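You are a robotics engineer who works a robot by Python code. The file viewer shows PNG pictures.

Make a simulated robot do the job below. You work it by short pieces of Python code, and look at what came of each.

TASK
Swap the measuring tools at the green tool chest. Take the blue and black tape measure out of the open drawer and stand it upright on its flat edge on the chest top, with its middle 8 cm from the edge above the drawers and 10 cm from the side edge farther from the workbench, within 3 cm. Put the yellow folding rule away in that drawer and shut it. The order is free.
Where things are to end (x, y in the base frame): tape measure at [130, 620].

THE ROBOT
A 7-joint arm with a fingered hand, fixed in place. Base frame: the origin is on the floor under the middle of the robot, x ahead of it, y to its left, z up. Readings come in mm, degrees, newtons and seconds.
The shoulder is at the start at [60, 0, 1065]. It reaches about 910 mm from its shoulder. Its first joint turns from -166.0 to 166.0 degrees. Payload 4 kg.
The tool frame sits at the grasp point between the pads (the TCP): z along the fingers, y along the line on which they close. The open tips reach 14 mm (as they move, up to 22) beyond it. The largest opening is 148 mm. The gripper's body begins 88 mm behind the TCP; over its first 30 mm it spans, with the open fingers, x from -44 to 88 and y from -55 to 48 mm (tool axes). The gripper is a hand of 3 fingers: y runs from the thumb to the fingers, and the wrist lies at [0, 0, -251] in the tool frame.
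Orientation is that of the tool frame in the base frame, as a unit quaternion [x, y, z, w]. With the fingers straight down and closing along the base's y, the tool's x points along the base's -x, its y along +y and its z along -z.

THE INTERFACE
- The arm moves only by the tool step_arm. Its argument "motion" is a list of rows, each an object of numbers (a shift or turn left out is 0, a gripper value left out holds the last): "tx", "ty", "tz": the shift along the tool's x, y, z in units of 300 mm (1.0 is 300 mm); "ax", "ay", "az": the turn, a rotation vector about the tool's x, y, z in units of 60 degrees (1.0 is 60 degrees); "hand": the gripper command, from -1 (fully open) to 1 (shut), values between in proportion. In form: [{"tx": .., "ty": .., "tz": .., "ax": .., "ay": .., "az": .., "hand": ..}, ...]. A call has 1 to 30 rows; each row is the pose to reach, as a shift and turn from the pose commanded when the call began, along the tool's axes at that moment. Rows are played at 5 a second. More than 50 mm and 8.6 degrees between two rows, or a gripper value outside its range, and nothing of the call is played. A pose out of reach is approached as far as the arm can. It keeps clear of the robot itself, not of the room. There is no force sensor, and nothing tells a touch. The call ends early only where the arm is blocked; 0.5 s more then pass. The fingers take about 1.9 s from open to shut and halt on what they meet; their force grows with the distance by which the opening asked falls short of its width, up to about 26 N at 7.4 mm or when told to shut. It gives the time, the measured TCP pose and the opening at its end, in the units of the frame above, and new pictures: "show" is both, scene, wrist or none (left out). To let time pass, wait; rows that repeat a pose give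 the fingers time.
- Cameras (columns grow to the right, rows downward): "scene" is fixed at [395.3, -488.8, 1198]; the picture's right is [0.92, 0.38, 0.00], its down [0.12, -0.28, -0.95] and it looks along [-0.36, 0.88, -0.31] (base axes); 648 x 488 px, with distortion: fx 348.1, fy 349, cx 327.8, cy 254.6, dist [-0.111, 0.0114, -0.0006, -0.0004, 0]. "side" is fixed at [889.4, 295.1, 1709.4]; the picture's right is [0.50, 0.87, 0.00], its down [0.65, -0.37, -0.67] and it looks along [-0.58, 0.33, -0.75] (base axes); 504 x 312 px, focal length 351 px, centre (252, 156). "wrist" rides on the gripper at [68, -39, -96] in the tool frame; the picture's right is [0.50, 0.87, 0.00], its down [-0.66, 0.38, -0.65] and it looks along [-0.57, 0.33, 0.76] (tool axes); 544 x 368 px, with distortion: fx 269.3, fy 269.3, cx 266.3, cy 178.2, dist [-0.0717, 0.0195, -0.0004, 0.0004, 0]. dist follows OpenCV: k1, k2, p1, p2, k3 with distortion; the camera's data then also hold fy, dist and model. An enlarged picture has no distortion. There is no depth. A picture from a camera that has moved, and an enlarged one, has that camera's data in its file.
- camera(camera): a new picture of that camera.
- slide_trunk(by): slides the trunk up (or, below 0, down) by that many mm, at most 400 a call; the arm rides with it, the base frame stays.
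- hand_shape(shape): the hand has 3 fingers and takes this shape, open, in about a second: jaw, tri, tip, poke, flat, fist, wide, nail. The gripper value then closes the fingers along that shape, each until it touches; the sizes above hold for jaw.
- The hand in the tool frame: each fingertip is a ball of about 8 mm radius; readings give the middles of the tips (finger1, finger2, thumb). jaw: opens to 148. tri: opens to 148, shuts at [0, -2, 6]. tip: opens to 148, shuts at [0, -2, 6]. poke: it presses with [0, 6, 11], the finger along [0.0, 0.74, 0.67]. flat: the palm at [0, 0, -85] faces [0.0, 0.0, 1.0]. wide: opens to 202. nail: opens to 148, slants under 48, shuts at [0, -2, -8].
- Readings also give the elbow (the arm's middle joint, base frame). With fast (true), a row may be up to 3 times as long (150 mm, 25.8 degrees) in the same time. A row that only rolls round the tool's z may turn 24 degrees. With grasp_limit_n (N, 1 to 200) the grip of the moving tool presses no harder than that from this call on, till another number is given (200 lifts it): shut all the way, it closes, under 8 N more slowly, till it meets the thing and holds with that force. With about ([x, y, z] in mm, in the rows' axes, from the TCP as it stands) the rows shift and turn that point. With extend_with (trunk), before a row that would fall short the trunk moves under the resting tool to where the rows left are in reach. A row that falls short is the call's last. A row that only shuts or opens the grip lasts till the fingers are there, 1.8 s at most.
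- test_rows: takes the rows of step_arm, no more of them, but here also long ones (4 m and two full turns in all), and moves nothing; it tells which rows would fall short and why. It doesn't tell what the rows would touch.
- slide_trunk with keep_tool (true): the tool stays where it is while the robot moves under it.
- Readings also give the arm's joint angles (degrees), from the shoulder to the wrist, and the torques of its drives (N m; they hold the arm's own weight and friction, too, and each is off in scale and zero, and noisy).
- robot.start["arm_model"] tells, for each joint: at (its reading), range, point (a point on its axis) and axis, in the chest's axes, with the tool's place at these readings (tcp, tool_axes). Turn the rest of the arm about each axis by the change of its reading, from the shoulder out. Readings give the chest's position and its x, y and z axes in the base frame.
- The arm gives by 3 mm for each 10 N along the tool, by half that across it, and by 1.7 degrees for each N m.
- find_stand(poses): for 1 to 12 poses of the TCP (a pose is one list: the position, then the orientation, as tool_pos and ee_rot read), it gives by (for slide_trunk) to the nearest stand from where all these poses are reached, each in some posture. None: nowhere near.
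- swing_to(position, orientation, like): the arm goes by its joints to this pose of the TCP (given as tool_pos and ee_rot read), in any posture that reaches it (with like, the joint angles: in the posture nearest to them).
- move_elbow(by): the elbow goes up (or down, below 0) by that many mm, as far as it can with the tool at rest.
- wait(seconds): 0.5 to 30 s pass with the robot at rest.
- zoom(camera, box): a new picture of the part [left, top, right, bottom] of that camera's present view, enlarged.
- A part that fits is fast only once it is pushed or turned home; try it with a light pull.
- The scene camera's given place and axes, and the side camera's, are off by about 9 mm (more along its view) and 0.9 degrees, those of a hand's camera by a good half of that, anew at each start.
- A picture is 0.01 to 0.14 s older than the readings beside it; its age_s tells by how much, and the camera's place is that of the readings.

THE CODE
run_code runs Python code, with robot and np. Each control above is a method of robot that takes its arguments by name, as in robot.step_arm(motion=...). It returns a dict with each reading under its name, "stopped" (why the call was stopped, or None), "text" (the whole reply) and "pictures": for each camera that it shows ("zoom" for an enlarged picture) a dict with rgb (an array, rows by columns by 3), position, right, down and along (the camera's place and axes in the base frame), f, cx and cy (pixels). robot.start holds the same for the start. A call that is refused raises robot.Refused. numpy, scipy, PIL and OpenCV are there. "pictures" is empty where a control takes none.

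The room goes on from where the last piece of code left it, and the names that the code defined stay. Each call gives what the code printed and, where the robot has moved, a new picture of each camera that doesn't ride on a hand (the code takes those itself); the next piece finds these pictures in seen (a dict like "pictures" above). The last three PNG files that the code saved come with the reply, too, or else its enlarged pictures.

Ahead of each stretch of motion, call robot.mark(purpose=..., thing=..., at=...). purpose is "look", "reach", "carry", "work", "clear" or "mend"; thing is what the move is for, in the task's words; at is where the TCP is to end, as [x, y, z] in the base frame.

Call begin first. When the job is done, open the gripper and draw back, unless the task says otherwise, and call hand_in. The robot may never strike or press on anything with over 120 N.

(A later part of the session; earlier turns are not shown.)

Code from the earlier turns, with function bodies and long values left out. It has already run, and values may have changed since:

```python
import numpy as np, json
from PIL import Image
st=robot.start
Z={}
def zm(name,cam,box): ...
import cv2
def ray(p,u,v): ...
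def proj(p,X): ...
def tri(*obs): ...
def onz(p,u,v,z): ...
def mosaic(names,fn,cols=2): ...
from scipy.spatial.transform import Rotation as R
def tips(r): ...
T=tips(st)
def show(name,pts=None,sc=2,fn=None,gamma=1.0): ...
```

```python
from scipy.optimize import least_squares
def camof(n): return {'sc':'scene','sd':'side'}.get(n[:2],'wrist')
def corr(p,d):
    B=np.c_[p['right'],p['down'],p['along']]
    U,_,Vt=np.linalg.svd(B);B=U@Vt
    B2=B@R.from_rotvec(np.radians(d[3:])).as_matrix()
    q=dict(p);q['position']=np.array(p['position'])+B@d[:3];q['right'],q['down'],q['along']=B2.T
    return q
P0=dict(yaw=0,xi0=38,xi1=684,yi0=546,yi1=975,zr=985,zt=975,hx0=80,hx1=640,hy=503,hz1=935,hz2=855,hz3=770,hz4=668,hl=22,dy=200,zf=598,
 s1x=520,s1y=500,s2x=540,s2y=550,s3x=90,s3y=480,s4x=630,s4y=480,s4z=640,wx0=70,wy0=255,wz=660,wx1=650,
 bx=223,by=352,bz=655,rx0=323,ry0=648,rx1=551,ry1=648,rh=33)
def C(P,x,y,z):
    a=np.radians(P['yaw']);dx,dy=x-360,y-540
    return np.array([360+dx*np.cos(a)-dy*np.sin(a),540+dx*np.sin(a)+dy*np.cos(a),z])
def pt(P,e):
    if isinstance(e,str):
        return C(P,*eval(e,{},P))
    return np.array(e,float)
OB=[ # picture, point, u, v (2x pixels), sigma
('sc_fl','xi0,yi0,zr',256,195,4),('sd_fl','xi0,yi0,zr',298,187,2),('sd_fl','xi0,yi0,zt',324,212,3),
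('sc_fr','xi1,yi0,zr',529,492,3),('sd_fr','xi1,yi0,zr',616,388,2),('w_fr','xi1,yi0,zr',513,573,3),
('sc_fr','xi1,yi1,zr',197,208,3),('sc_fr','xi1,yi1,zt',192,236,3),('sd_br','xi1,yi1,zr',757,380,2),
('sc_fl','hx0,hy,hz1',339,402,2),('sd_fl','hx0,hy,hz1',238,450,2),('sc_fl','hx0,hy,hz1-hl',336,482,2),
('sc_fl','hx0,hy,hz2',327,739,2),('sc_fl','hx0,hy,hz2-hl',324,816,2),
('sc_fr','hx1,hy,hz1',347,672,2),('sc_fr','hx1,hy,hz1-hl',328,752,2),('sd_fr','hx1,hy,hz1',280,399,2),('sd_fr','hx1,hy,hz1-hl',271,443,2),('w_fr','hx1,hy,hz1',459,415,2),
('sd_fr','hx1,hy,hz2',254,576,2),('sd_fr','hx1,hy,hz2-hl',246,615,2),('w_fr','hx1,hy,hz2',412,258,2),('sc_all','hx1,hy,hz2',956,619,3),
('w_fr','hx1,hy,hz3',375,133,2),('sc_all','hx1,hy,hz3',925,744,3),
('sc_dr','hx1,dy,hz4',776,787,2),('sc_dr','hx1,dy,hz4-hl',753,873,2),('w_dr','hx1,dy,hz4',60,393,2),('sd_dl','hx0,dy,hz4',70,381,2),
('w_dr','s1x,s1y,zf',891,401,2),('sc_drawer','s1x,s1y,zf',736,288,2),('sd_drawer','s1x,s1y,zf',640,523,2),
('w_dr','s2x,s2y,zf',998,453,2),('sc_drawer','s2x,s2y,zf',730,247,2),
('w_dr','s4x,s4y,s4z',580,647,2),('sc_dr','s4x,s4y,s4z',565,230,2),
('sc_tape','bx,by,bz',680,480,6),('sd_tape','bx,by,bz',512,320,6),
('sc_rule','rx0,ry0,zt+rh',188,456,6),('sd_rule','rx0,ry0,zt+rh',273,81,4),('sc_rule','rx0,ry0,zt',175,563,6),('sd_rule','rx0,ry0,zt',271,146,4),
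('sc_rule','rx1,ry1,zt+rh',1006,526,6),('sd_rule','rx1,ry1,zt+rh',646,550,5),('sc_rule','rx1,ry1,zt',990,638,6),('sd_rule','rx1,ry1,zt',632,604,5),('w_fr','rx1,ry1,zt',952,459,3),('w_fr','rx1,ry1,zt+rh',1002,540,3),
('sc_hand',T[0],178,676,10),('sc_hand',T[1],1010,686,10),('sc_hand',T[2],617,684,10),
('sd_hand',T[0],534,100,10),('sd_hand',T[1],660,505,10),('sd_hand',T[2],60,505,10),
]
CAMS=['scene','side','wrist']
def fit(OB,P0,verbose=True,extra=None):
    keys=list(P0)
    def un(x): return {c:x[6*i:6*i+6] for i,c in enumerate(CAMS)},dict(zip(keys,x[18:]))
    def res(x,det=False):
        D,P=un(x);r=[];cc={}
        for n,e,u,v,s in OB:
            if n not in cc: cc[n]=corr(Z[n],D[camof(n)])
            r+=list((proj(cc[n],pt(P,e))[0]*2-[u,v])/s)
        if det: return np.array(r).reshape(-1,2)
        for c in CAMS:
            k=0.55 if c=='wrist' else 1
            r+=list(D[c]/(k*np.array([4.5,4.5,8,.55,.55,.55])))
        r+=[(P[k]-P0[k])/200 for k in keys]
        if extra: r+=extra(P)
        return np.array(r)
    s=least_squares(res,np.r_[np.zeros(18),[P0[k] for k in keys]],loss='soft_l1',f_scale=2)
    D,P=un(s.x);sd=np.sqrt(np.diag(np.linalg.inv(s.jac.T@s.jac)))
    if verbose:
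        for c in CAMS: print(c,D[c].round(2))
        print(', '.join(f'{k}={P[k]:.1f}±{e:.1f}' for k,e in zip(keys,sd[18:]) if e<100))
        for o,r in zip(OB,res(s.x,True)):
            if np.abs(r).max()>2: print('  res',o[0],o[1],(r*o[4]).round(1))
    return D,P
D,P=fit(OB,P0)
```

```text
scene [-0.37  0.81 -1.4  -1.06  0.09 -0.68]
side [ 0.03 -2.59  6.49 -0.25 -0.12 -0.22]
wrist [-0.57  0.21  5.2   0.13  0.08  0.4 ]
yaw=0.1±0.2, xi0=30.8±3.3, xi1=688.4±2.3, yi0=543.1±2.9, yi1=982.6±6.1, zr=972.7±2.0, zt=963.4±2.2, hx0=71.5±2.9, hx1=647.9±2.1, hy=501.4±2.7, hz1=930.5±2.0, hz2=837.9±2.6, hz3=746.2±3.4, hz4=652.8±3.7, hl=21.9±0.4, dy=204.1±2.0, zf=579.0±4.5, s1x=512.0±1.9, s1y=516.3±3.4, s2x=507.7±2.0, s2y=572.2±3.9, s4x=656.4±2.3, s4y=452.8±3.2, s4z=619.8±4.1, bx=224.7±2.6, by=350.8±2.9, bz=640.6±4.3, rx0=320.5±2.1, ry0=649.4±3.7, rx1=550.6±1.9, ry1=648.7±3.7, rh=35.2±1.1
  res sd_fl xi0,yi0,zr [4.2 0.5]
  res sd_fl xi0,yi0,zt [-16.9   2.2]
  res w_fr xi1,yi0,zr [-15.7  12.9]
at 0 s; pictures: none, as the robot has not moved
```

```python
OB=[o for o in OB if not (o[0]=='sd_fl' and o[1]=='xi0,yi0,zt') and not (o[0]=='w_fr' and o[1]=='xi1,yi0,zr')]
OB.append(('w_fr','xi1,yi0,zr',497,585,3))
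D,P=fit(OB,P0)
def cz(n): return corr(Z[n],D[camof(n)])
zm('sc_tape2','scene',[355,335,395,365]); zm('sd_tape2','side',[144,217,192,247])
def tape_wire(c,yaw,Rr=33,t=31,Rd=26,td=37):
    a=np.radians(yaw);ex=np.array([np.cos(a),np.sin(a),0]);ey=np.array([-np.sin(a),np.cos(a),0]);ez=np.array([0,0,1.])
    th=np.linspace(0,2*np.pi,48,endpoint=False);L=[]
    for r,w in((Rr,t),(Rd,td)):
        for s in(-1,1): L.append(np.array(c)+np.outer(r*np.cos(th),ex)+np.outer(r*np.sin(th),ez)+s*w/2*ey)
    return L
def over(name,L,sc=2,gamma=.6,fn=None):
    p=cz(name);im=(255*(p['rgb']/255.)**gamma).astype(np.uint8)
    im=cv2.resize(im,None,fx=sc,fy=sc,interpolation=cv2.INTER_CUBIC)
    cols=[(255,0,0),(255,255,0),(0,255,0),(0,255,255),(255,0,255)]
    for i,l in enumerate(L):
        for u,v in proj(p,l):
            if abs(u)<5000 and abs(v)<5000: cv2.circle(im,(int(u*sc),int(v*sc)),2,cols[i%5],-1)
    Image.fromarray(im).save(fn or name+'.png')
over('sc_tape2',[]);over('sd_tape2',[])
```

```text
scene [-0.47  0.92 -1.58 -1.05  0.09 -0.7 ]
side [-0.32 -2.23  6.16 -0.22 -0.09 -0.26]
wrist [-0.    0.21  5.78  0.11  0.09  0.34]
yaw=0.1±0.2, xi0=30.9±3.2, xi1=688.7±2.3, yi0=542.7±2.9, yi1=982.8±6.0, zr=973.2±2.0, zt=963.2±2.2, hx0=71.4±2.9, hx1=647.9±2.1, hy=501.6±2.7, hz1=930.5±2.0, hz2=837.9±2.6, hz3=746.1±3.4, hz4=652.4±3.7, hl=21.9±0.4, dy=204.6±2.0, zf=578.8±4.5, s1x=512.1±1.9, s1y=516.7±3.4, s2x=507.8±1.9, s2y=572.5±3.9, s4x=656.6±2.3, s4y=453.2±3.2, s4z=619.5±4.1, bx=224.5±2.6, by=351.4±2.9, bz=640.3±4.3, rx0=320.5±2.1, ry0=649.8±3.7, rx1=550.5±1.9, ry1=649.0±3.7, rh=35.2±1.1
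sc_tape2 4378.8 -278.5 -968.9 (488, 648, 3)
sd_tape2 3653.8 1125.6 -634.4 (312, 504, 3)
at 0 s; pictures: sc_tape2.png, sd_tape2.png
```

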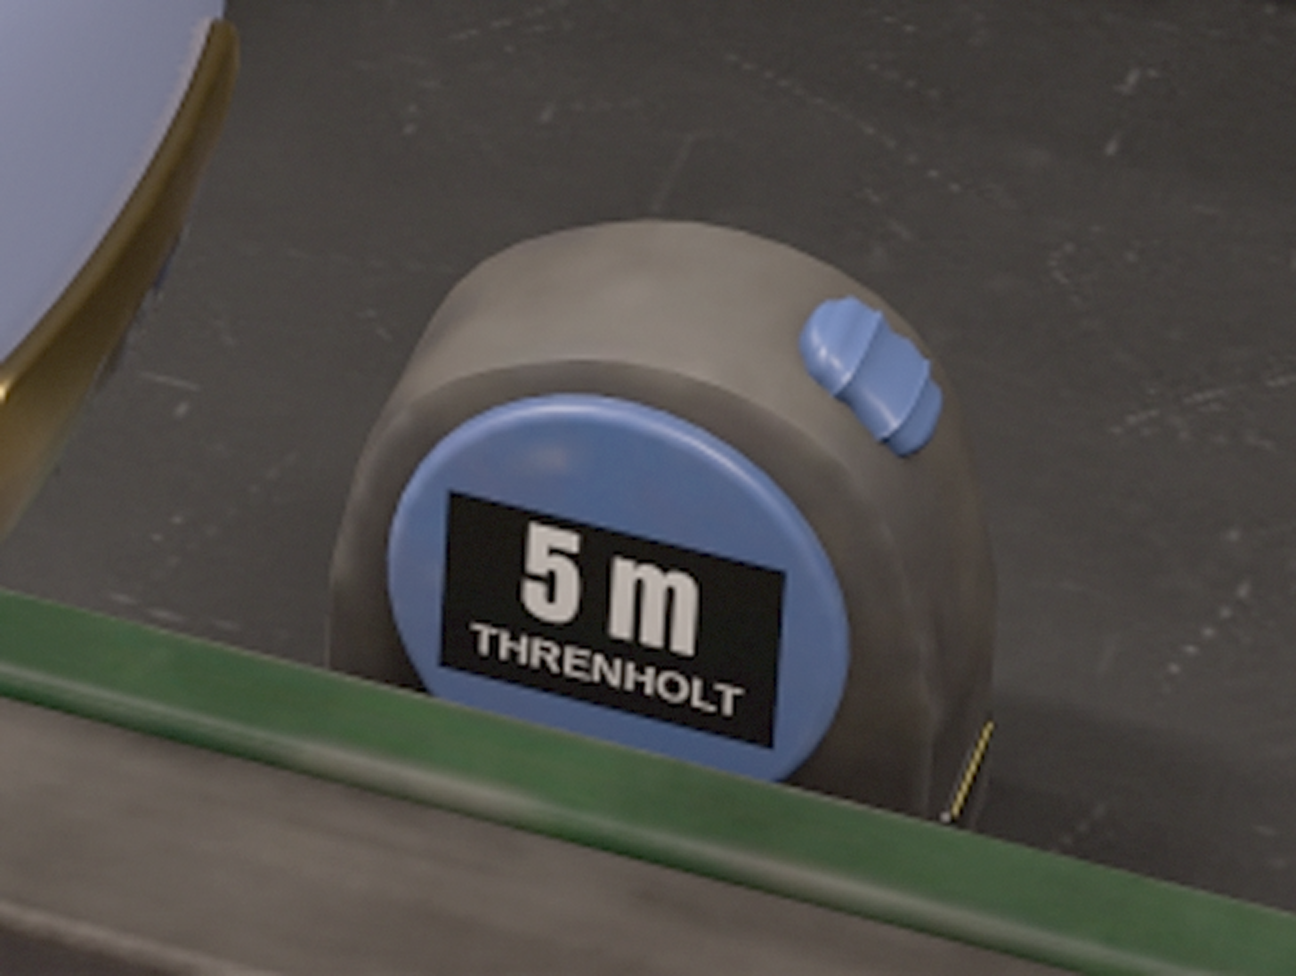

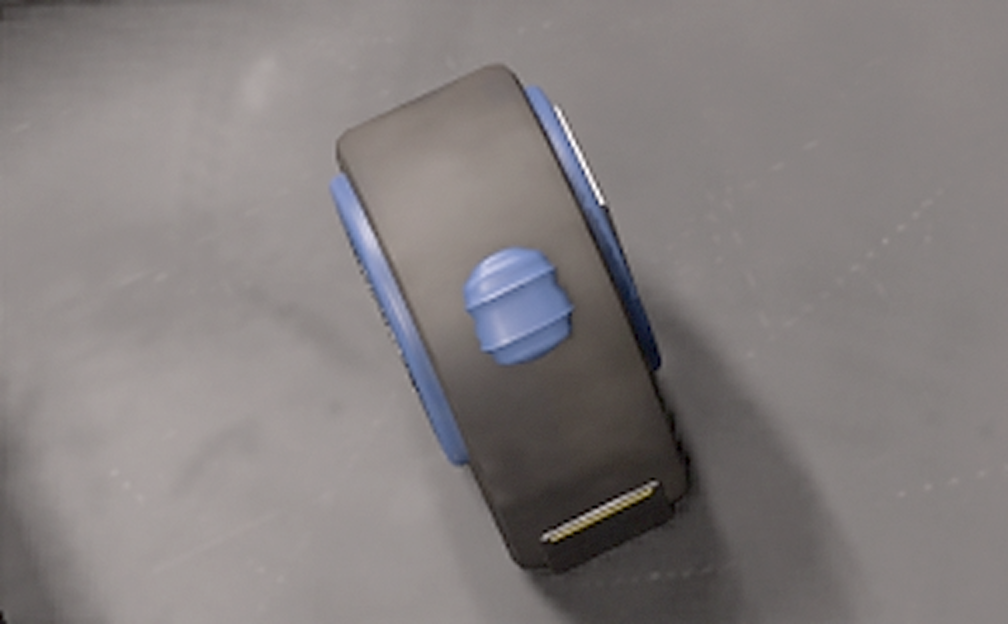

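```python
a=cz('sc_tape2');b=cz('sd_tape2')
h1=tri((a,947/2,818/2),(b,544/2,540/2));h2=tri((a,991/2,722/2),(b,657/2,485/2));print(h1,h2)
lab=[(450,491),(787,573),(773,750),(439,664)]
# label: vertical rectangle on the near face; depth from the side view
def rs(x):
    cx,cy,cz_,yaw,w,h,td,Rd,t,Rr=x
    an=np.radians(yaw);ex=np.array([np.cos(an),np.sin(an),0]);ey=np.array([-np.sin(an),np.cos(an),0]);ez=np.array([0,0,1.]);c=np.array([cx,cy,cz_])
    r=[]
    for (u,v),(sx,sz) in zip(lab,[(-1,1),(1,1),(1,-1),(-1,-1)]):
        r+=list((proj(a,c-ey*td/2+sx*w/2*ex+sz*h/2*ez)[0]*2-[u,v])/3)
    th=np.linspace(0,2*np.pi,720)
    def circ(rad,off): return c+np.outer(rad*np.cos(th),ex)+np.outer(rad*np.sin(th),ez)+off*ey
    def dist(p,L,uv): return np.min(np.linalg.norm(proj(p,L)*2-uv,axis=1))
    for uv in[(388,565),(470,418),(580,394),(770,478),(849,640),(810,760)]: r.append(dist(a,circ(Rd,-td/2+2),uv)/4)
    for uv in[(330,640),(420,398),(580,360),(800,432)]: r.append(dist(a,circ(Rr,-t/2+1),uv)/6)
    for uv in[(660,220),(520,242),(850,277),(995,590)]: r.append(dist(a,circ(Rr,t/2-1),uv)/6)
    for uv in[(330,185),(450,460)]: r.append(dist(b,circ(Rd-1,-td/2),uv)/3)
    for uv in[(540,88),(660,360)]: r.append(dist(b,circ(Rd-1,td/2),uv)/3)
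    for uv in[(338,140),(400,265),(450,400)]: r.append(dist(b,circ(Rr-1,-t/2),uv)/4)
    for uv in[(510,68),(590,220),(645,360)]: r.append(dist(b,circ(Rr-1,t/2),uv)/4)
    return r
s=least_squares(rs,[203,351,614,0,37,22,37,26,31,34],diff_step=1e-3,loss='soft_l1');print(s.x.round(1),np.round(s.fun,1))
x=s.x
L=tape_wire(x[:3],x[3],x[9],x[8],x[7],x[6]);over('sc_tape2',L);over('sd_tape2',L)
```

```text
(array([238.6, 341.4, 591.4]), [0.1, 0.1]) (array([238.7, 361.5, 591.1]), [0.2, 0.2])
[ 2.010e+02  3.515e+02  6.122e+02 -3.000e-01  3.870e+01  2.300e+01
  3.670e+01  2.690e+01  3.090e+01  3.270e+01] [-0.1 -0.  -0.1  0.4  0.3  0.   0.3  0.3  0.6  0.5  0.7  0.7  0.4  0.9
  4.9  1.9  3.2  0.5  1.6  0.9  1.5  6.1  1.3  0.1  0.1  0.2  0.6  1.3
  0.3  0.1  0.4  0.1]
at 0 s; pictures: sc_tape2.png, sd_tape2.png
```

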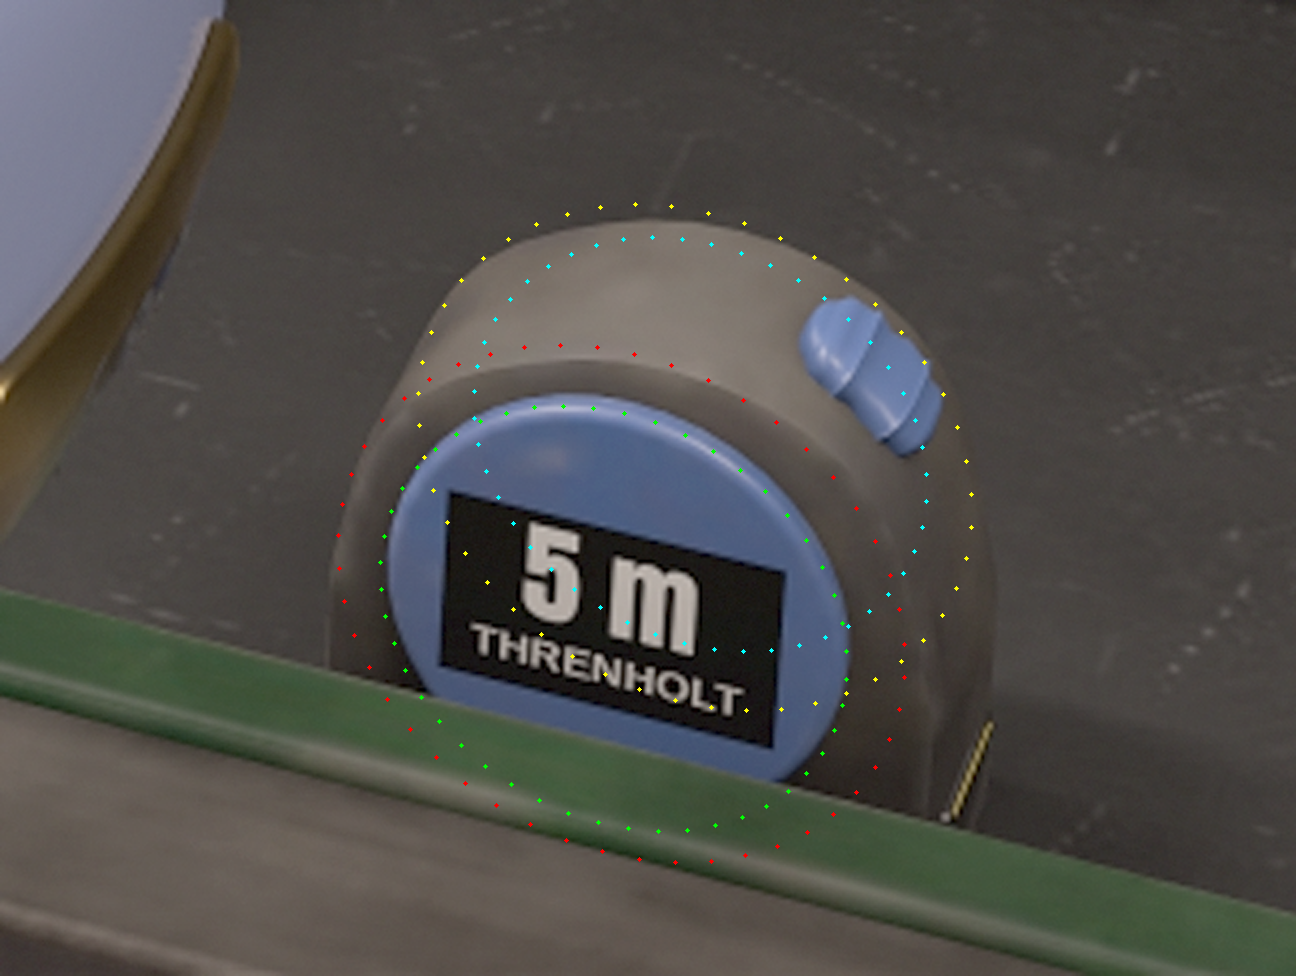

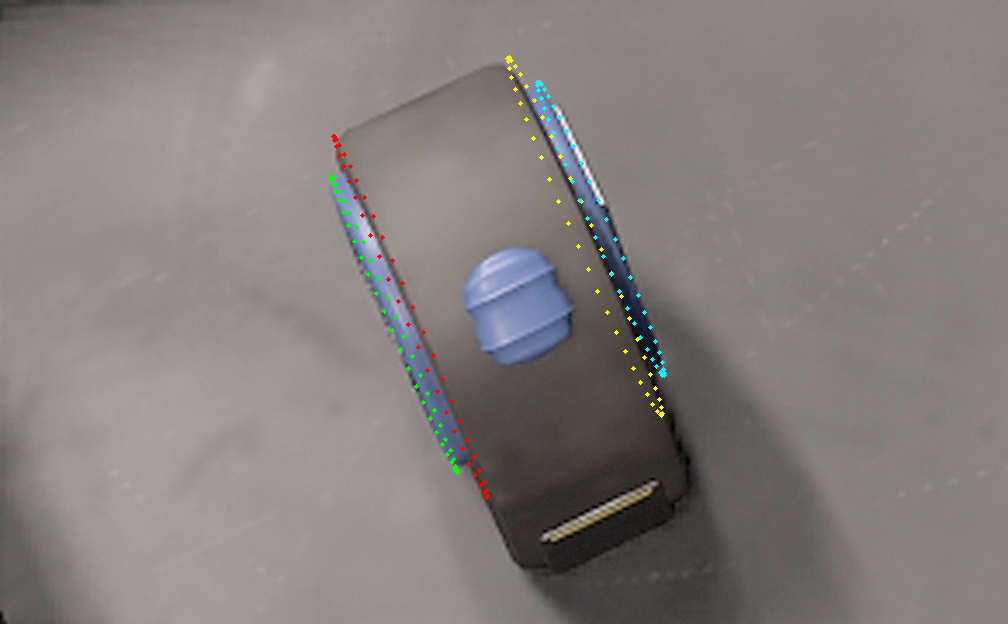

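```python
from scipy.spatial.transform import Slerp
R0=R.from_quat([0,1,0,0])
cmd={'p':np.array(st['tool_pos'],float),'R':R.from_quat(st['ee_rot']),'h':-1.0}
def hv(opening): return float(np.clip(1-2*opening/148,-1,1))
def curve(pts,blend):
    pts=[np.array(p,float) for p in pts];out=[pts[0]]
    for i in range(1,len(pts)-1):
        a,b,c=pts[i-1],pts[i],pts[i+1]
        la,lc=np.linalg.norm(b-a),np.linalg.norm(c-b)
        bl=blend[i-1] if hasattr(blend,'__len__') else blend
        da=min(bl,la*(1 if i==1 else .5));dc=min(bl,lc*(1 if i==len(pts)-2 else .5))
        p0=b+(a-b)/la*da;p2=b+(c-b)/lc*dc
        for t in np.linspace(0,1,25): out.append((1-t)**2*p0+2*t*(1-t)*b+t*t*p2)
    out.append(pts[-1]);out=np.array(out)
    s=np.r_[0,np.cumsum(np.linalg.norm(np.diff(out,axis=0),axis=1))]
    return out,s
def plan(pts,Rt=None,hand=None,v=45,acc=14,dec=10,blend=80,rspan=(0,1),hspan=(0,1),c=None,nmin=1):
    c=c or cmd
    cv,s=curve([c['p']]+list(pts),blend);Ltot=s[-1]
    g=np.linspace(0,Ltot,2001)[1:-1]
    vel=np.minimum(v,np.minimum(np.sqrt(2*acc*g),np.sqrt(2*dec*(Ltot-g))))
    t=np.r_[0,np.cumsum((Ltot/2000)/vel)];gg=np.linspace(0,Ltot,len(t))
    n=max(nmin,int(np.ceil(t[-1])))
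    Rt=Rt if Rt is not None else c['R'];hand=c['h'] if hand is None else hand
    sl=Slerp([0,1],R.concatenate([c['R'],Rt]));poses=[]
    for k in range(1,n+1):
        sk=np.interp(k/n*t[-1],t,gg);f=sk/Ltot
        p=np.array([np.interp(sk,s,cv[:,j]) for j in range(3)])
        fr=np.clip((f-rspan[0])/(rspan[1]-rspan[0]),0,1);fh=np.clip((f-hspan[0])/(hspan[1]-hspan[0]),0,1)
        poses.append((p,sl([fr])[0],c['h']+(hand-c['h'])*fh))
    return poses
def torows(poses,c=None):
    c=c or cmd;rows=[]
    for p,Rk,h in poses:
        d=c['R'].inv().apply(p-c['p'])/300;a=np.degrees((c['R'].inv()*Rk).as_rotvec())/60
        rows.append(dict(tx=float(d[0]),ty=float(d[1]),tz=float(d[2]),ax=float(a[0]),ay=float(a[1]),az=float(a[2]),hand=float(h)))
    return rows
def brief(r):
    for k in['time_s','stopped','tool_pos','ee_rot','finger_gap','fingertips','joint angles','joint torques','elbow','chest position']:
        if k in r: print(k,r[k])
def go(poses,**kw):
    global last
    r=robot.step_arm(motion=torows(poses),**kw);last=r
    cmd['p'],cmd['R'],cmd['h']=np.array(poses[-1][0]),poses[-1][1],poses[-1][2]
    print(len(poses),'rows; aim',cmd['p'].round(1));brief(r)
    if r['stopped']: print(r['text'])
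    return r
def test(poses): print(robot.test_rows(motion=torows(poses))['text'])
am=st['arm_model']
def fk(q,chest=(0.2,0.5,1064.8)):
    pts=np.array(am['point']+[am['tcp']],float);ax=np.array(am['axis'],float);Rt=R.from_matrix(np.array(am['tool_axes']).T)
    for i in range(7):
        Ri=R.from_rotvec(ax[i]/np.linalg.norm(ax[i])*np.radians(q[i]-am['at'][i]))
        pts[i+1:]=pts[i]+Ri.apply(pts[i+1:]-pts[i])
        if i<6: ax[i+1:]=Ri.apply(ax[i+1:])
        Rt=Ri*Rt
    return pts+chest,Rt
for j4 in(2,10,15,20,25,30,40):
    q=list(am['at']);q[3]=j4;p,_=fk(q);print(j4,np.linalg.norm(p[5]-p[1]).round(1))
def Rtilt(bx,ay=0,yaw=0):  # fingers lean toward +y by bx, toward +x by ay
    return R.from_euler('z',yaw,degrees=True)*R.from_euler('y',-ay,degrees=True)*R.from_euler('x',bx,degrees=True)*R0
q=lambda Rr:[float(v) for v in Rr.as_quat()]
print(Rtilt(20,10).apply([0,0,1]))
for name,pos,Rr in[('tape',[201.5,358,616],R0),('top',[128,626,1000],R0),('top hi',[128,626,1040],R0),('rule',[410,660,988],Rtilt(21,10)),('rule25',[420,660,988],Rtilt(25,10)),('rule in',[420,380,600],R0),('push',[400,495,645],Rtilt(45))]:
    print(name,robot.find_stand(poses=[pos+q(Rr)])['text'])
ps=plan([[201.5,358,830],[201.5,358,720]],R0,hv(94),blend=110)
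test(ps);print(len(ps))
print('pedestal edge',onz(corr(st['pictures']['side'],D['side']),89,180,860),onz(corr(st['pictures']['scene'],D['scene']),358,325,860))
```

```text
2 661.1
10 663.8
15 663.8
20 662.6
25 660.1
30 656.4
40 645.1
[ 0.16317591  0.34202014 -0.92541658]
tape by: 0.0
top by: None
top hi by: None
rule by: None
rule25 by: None
rule in by: -100.0
push by: 0.0
every row is in reach
fingertips at the last pose, as now bent (base frame): [[130.0, 400.0, 714.0], [272.0, 400.0, 714.0], [201.0, 277.0, 714.0]]
17
pedestal edge [ 75.5 193.9 860. ] [229.1  67.4 860. ]
at 0 s; pictures: scene, side
```

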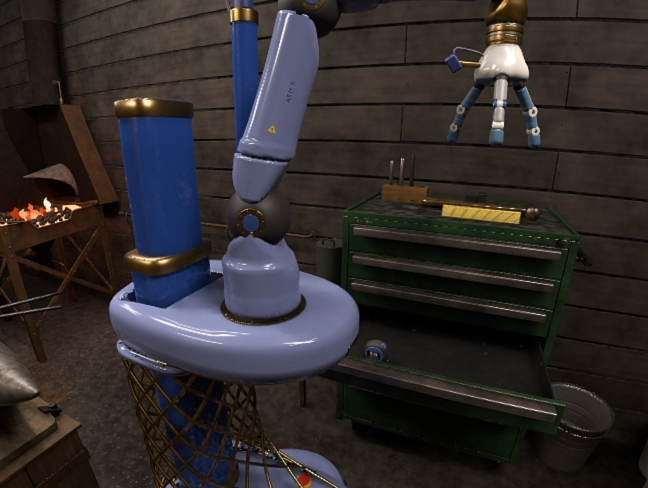

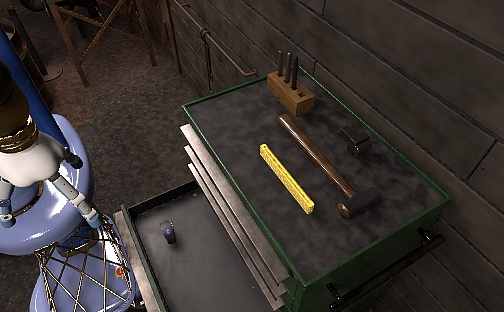

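```python
def t1(name,pos,Rr,dz=0):
    pos=np.array(pos,float)-[0,0,dz];W=pos-251*Rr.apply([0,0,1])
    r=robot.test_rows(motion=torows([(pos,Rr,cmd['h'])]))
    print(name,'dz',dz,'wrist dist',np.linalg.norm(W-[60,0,1065]).round(0),'|',r['text'].split('fingertips at')[0].strip())
for dz in(0,90):
    t1('top',[128,626,1000],R0,dz);t1('top hi',[128,626,1040],R0,dz);t1('top10',[128,626,1000],Rtilt(10),dz)
    for x0,bx,ay in[(410,21,10),(420,25,10),(420,30,10),(400,22,15),(436,35,10)]:
        t1(f'rule {x0} {bx} {ay}',[x0,660,988],Rtilt(bx,ay),dz)
    t1('rule in',[420,380,600],R0,dz);t1('push0',[400,190,645],Rtilt(45),dz);t1('push1',[400,495,645],Rtilt(45),dz)
```

```text
top dz 0 wrist dist 657.0 | every row is in reach
top hi dz 0 wrist dist 669.0 | would fall short: row 1 (row 1: the arm is stretched; short by 8.0 mm and 0.0 degrees; the last pose is in reach with the trunk moved by 50.0 mm; with extend_with the robot looks for a place from which the rows are in reach)
top10 dz 0 wrist dist 614.0 | every row is in reach
rule 410 21 10 dz 0 wrist dist 667.0 | every row is in reach
rule 420 25 10 dz 0 wrist dist 657.0 | every row is in reach
rule 420 30 10 dz 0 wrist dist 639.0 | every row is in reach
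rule 400 22 15 dz 0 wrist dist 648.0 | every row is in reach
rule 436 35 10 dz 0 wrist dist 631.0 | every row is in reach
rule in dz 0 wrist dist 566.0 | every row is in reach
push0 dz 0 wrist dist 418.0 | every row is in reach
push1 dz 0 wrist dist 525.0 | every row is in reach
top dz 90 wrist dist 637.0 | every row is in reach
top hi dz 90 wrist dist 644.0 | every row is in reach
top10 dz 90 wrist dist 594.0 | every row is in reach
rule 410 21 10 dz 90 wrist dist 652.0 | every row is in reach
rule 420 25 10 dz 90 wrist dist 642.0 | every row is in reach
rule 420 30 10 dz 90 wrist dist 626.0 | every row is in reach
rule 400 22 15 dz 90 wrist dist 634.0 | every row is in reach
rule 436 35 10 dz 90 wrist dist 619.0 | every row is in reach
rule in dz 90 wrist dist 605.0 | every row is in reach
push0 dz 90 wrist dist 476.0 | every row is in reach
push1 dz 90 wrist dist 572.0 | every row is in reach
at 0 s; pictures: scene, side
```

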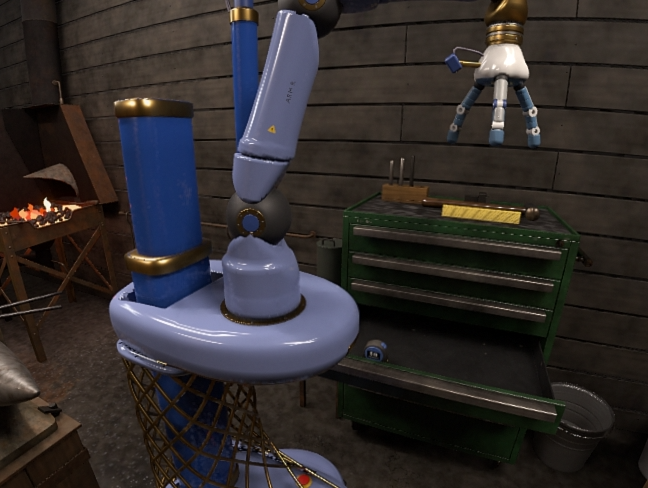

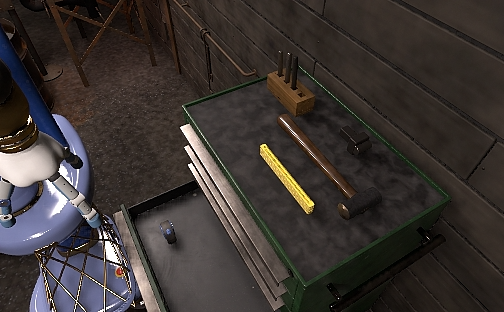

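```python
robot.mark(purpose='reach',thing='blue and black tape measure',at=[201.5,358,612])
r=go(plan([[201.5,358,830],[201.5,358,700]],R0,hv(96),blend=120),show='wrist')
Z['w1']=r['pictures']['wrist'];r1=r
over('w1',tape_wire(x[:3],x[3],x[9],x[8],x[7],x[6])+[tips(r)])
```

```text
17 rows; aim [201.5 358.  700. ]
time_s 3.8
stopped None
tool_pos [202.7, 357.5, 699.5]
ee_rot [0.0, 1.0, -0.001, 0.0]
finger_gap 98.1
fingertips [[49.1, 28.0, 6.0], [-49.4, 27.4, 5.7], [0.5, -56.1, 6.1]]
joint angles [-61.8, 49.5, 7.5, 118.0, -24.3, 13.9, 0.4]
joint torques [0.55, -15.65, 0.26, -0.79, -0.04, -0.08, 0.13]
elbow [185.0, 249.0, 1255.5]
chest position [0.2, 0.7, 1064.8]
at 4 s; pictures: scene, side, w1.png
```

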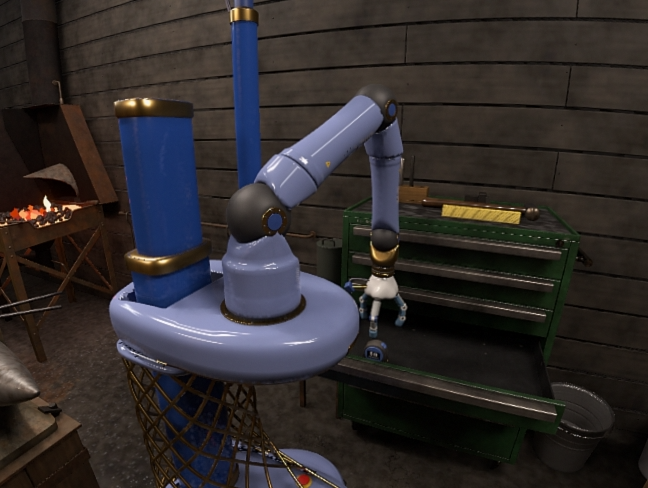

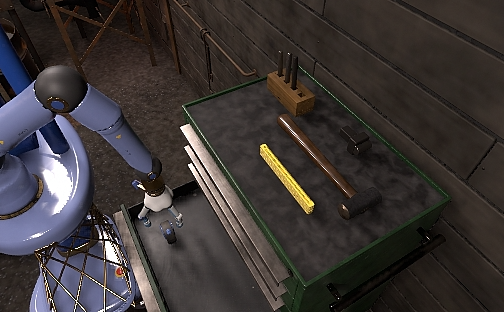

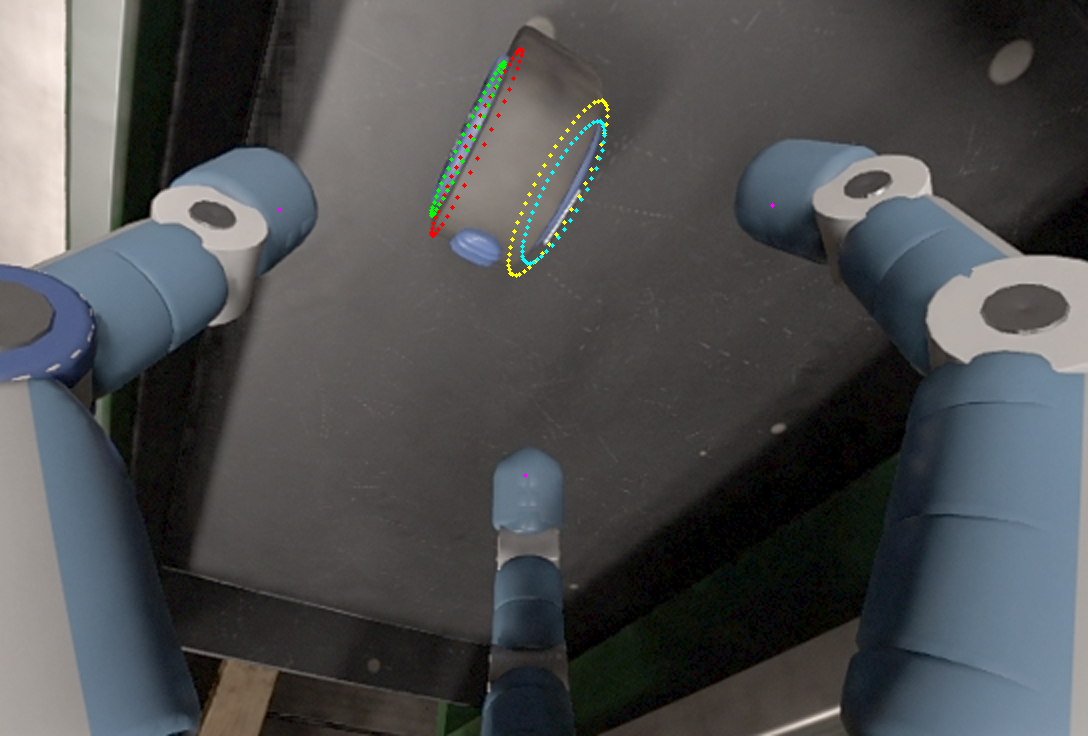

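```python
def balls(p,Tp,rad=8):
    L=[]
    for t in Tp:
        d=t-p['position'];d/=np.linalg.norm(d);u=np.cross(d,[0,0,1]);u/=np.linalg.norm(u);v=np.cross(d,u)
        th=np.linspace(0,2*np.pi,16,endpoint=False);L.append(t+rad*(np.outer(np.cos(th),u)+np.outer(np.sin(th),v)))
    return L
zm('sc_h1','scene',[335,295,425,365]); zm('sd_h1','side',[120,190,204,247])
over('sc_h1',balls(cz('sc_h1'),tips(r1)));over('sd_h1',balls(cz('sd_h1'),tips(r1)))
```

```text
sc_h1 2353.6 -36.4 -273.2 (488, 648, 3)
sd_h1 1923.0 744.6 -186.1 (312, 504, 3)
at 4 s; pictures: sc_h1.png, sd_h1.png
```

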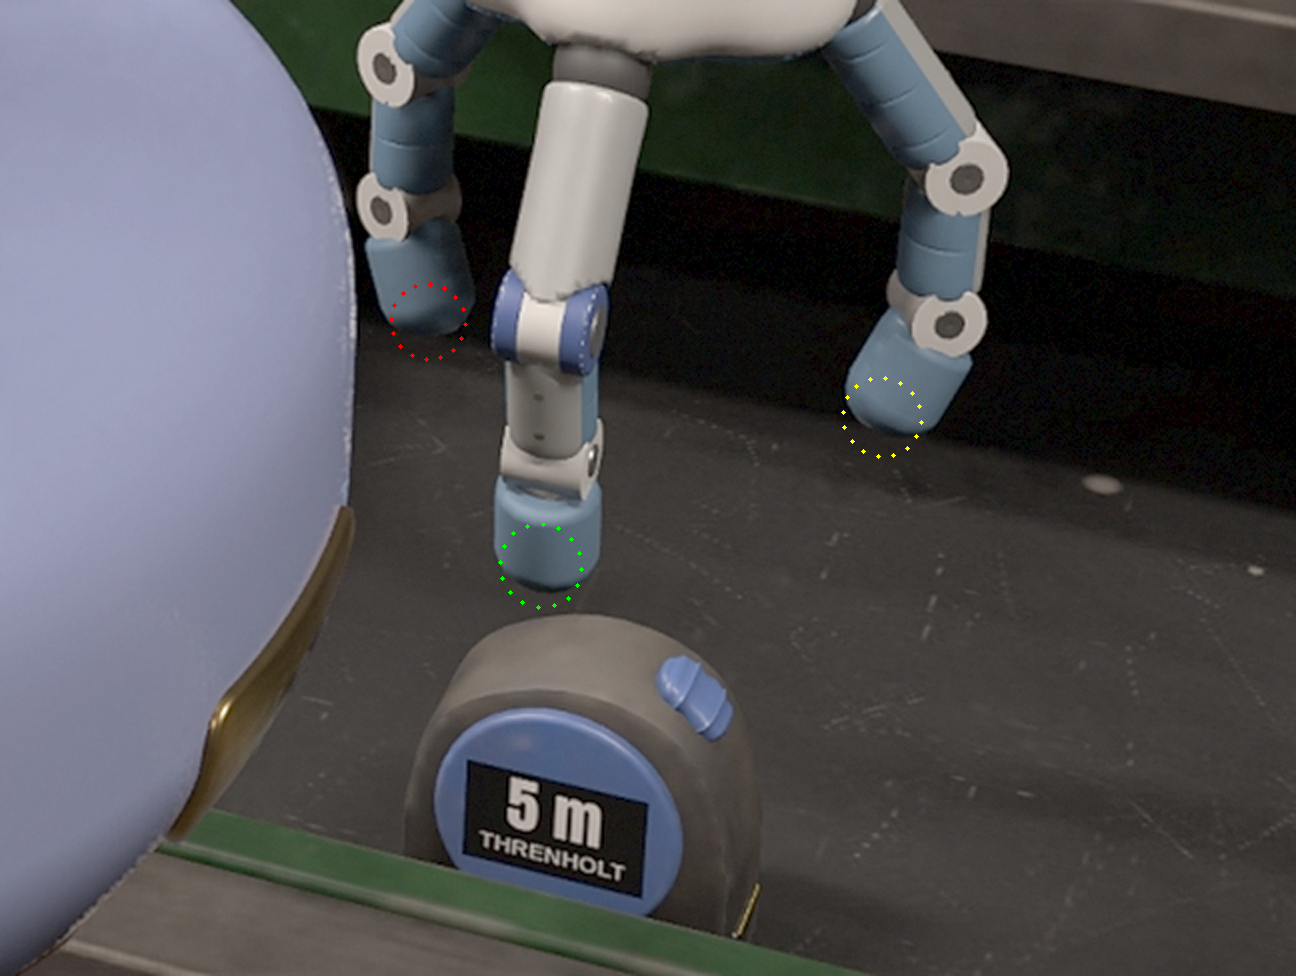

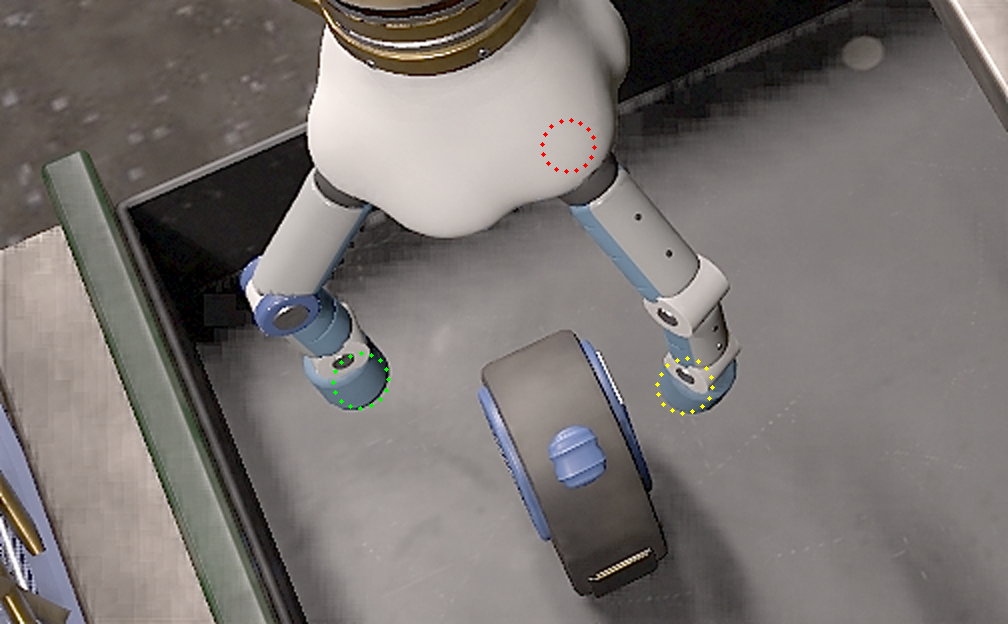

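```python
T1=tips(r1)
print(proj(cz('w1'),[pt(P,'s1x,s1y,zf'),pt(P,'s2x,s2y,zf'),pt(P,'s4x,s4y,s4z'),pt(P,'bx,by,bz')])*2)
print(onz(cz('w1'),505,31,579),onz(cz('sd_dl'),431,95,579))
print(onz(cz('w1'),778/2,428/2,579),onz(cz('sc_h1'),1101/2,484/2,579),onz(cz('w1'),703/2,453/2,579),onz(cz('sc_h1'),1256/2,570/2,579))
```

```text
[[512.0039858  578.02601523]
 [572.29668409 590.97729184]
 [372.07337238 670.65857268]
 [475.94926868 263.51566081]]
[ 84.3 495.6 579. ] [ 85.4 500.7 579. ]
[272.6 569.1 579. ] [276.4 574.2 579. ] [312.5 544.7 579. ] [317.4 549.4 579. ]
at 4 s; pictures: none, as the robot has not moved
```

```python
P0.update(s5x=274,s5y=571,s6x=315,s6y=547,s3x=85,s3y=498)
OB+=[('w1','s3x,s3y,zf',1010,62,2),('sd_dl','s3x,s3y,zf',862,190,2),('w1','s5x,s5y,zf',778,428,1.5),('sc_h1','s5x,s5y,zf',1101,484,2),
('w1','s6x,s6y,zf',703,453,1.5),('sc_h1','s6x,s6y,zf',1256,570,2),('w1','s2x,s2y,zf',574,586,1.5),('w1','s4x,s4y,s4z',373,666,1.5),
('sc_h1',T1[0],430,297,7),('sc_h1',T1[1],886,395,7),('sc_h1',T1[2],546,550,7),('sd_h1',T1[1],690,385,6),('sd_h1',T1[2],359,380,6),
('w1',T1[0],776,196,12),('w1',T1[1],528,476,6),('w1',T1[2],277,200,12)]
D,P=fit(OB,P0)
a=cz('sc_tape2');b=cz('sd_tape2')
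s=least_squares(rs,x,diff_step=1e-3,loss='soft_l1');x=s.x;print(x.round(1))
over('w1',tape_wire(x[:3],x[3],x[9],x[8],x[7],x[6])+[tips(r1)])
```

```text
scene [-2.11  1.71 -5.99 -1.15  0.07 -0.69]
side [ 2.86 -2.34  3.   -0.27 -0.2  -0.24]
wrist [ 0.24  1.28  5.7   0.25 -0.    0.28]
yaw=0.2±0.2, xi0=28.6±1.4, xi1=690.7±1.2, yi0=544.2±1.1, yi1=986.2±2.1, zr=970.6±1.0, zt=960.4±1.3, hx0=69.4±1.0, hx1=649.6±1.1, hy=502.6±1.0, hz1=927.8±0.8, hz2=834.4±0.9, hz3=742.2±1.7, hz4=648.4±1.1, hl=22.1±0.4, dy=203.3±1.0, zf=573.7±1.1, s1x=512.9±1.2, s1y=517.4±1.3, s2x=508.5±1.3, s2y=573.7±1.4, s3x=83.1±1.0, s3y=501.5±1.2, s4x=658.4±1.2, s4y=453.5±1.4, s4z=614.9±1.2, bx=223.5±1.7, by=350.9±1.9, bz=636.0±2.3, rx0=320.1±1.4, ry0=651.9±1.7, rx1=551.7±1.2, ry1=651.0±1.6, rh=35.6±1.1, s5x=276.0±1.0, s5y=575.5±1.5, s6x=317.2±1.0, s6y=550.6±1.4
[ 2.000e+02  3.509e+02  6.079e+02 -1.000e-01  3.890e+01  2.310e+01
  3.760e+01  2.700e+01  3.100e+01  3.270e+01]
at 4 s; pictures: w1.png
```

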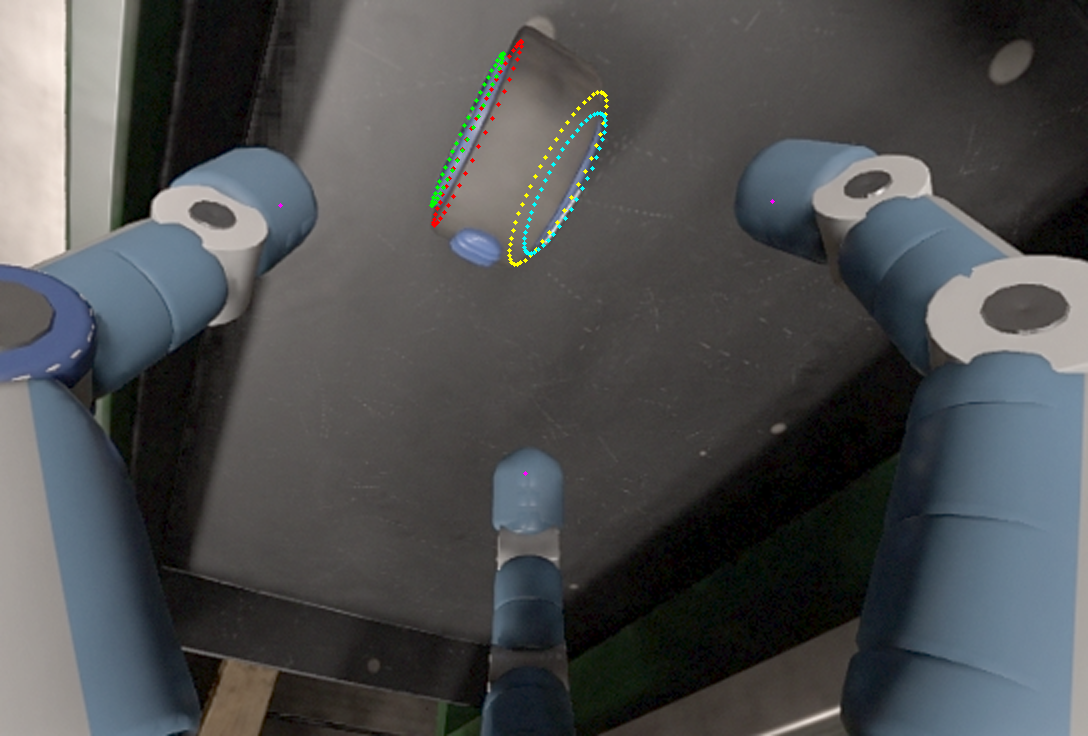

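```python
ps=plan([[200.5,357.8,609]],R0,hv(84),v=30,acc=10,dec=6)
ps+=[(ps[-1][0],R0,ps[-1][2]),(ps[-1][0],R0,1.0)]
r=go(ps,show='wrist',grasp_limit_n=20);r2=r
Z['w2']=r['pictures']['wrist'];print(tips(r).round(1))
over('w2',tape_wire(x[:3],x[3],x[9],x[8],x[7],x[6])+[tips(r)])
zm('sc_h2','scene',[345,320,405,365]); zm('sd_h2','side',[136,205,200,247])
for n in('sc_h2','sd_h2'): over(n,tape_wire(x[:3],x[3],x[9],x[8],x[7],x[6])[2:3]+[tips(r)])
```

```text
9 rows; aim [200.5 357.8 609. ]
time_s 7.6
stopped None
tool_pos [200.1, 358.6, 609.9]
ee_rot [0.0, 1.0, -0.001, 0.0]
finger_gap 40.1
fingertips [[20.0, 14.7, 4.5], [-21.8, 14.1, 4.9], [0.3, -29.9, 6.2]]
joint angles [-66.3, 64.3, 2.7, 110.5, -24.8, 5.8, 2.2]
joint torques [0.38, -16.06, 0.0, -0.44, -0.03, -0.2, 0.09]
elbow [189.5, 293.1, 1179.3]
chest position [0.2, 0.7, 1064.8]
[[180.1 373.3 605.4]
 [221.9 372.7 605. ]
 [199.8 328.7 603.8]]
sc_h2 3649.0 -178.7 -687.6 (488, 648, 3)
sd_h2 2609.8 876.0 -364.0 (312, 504, 3)
at 8 s; pictures: scene, side, w2.png, sc_h2.png, sd_h2.png
```

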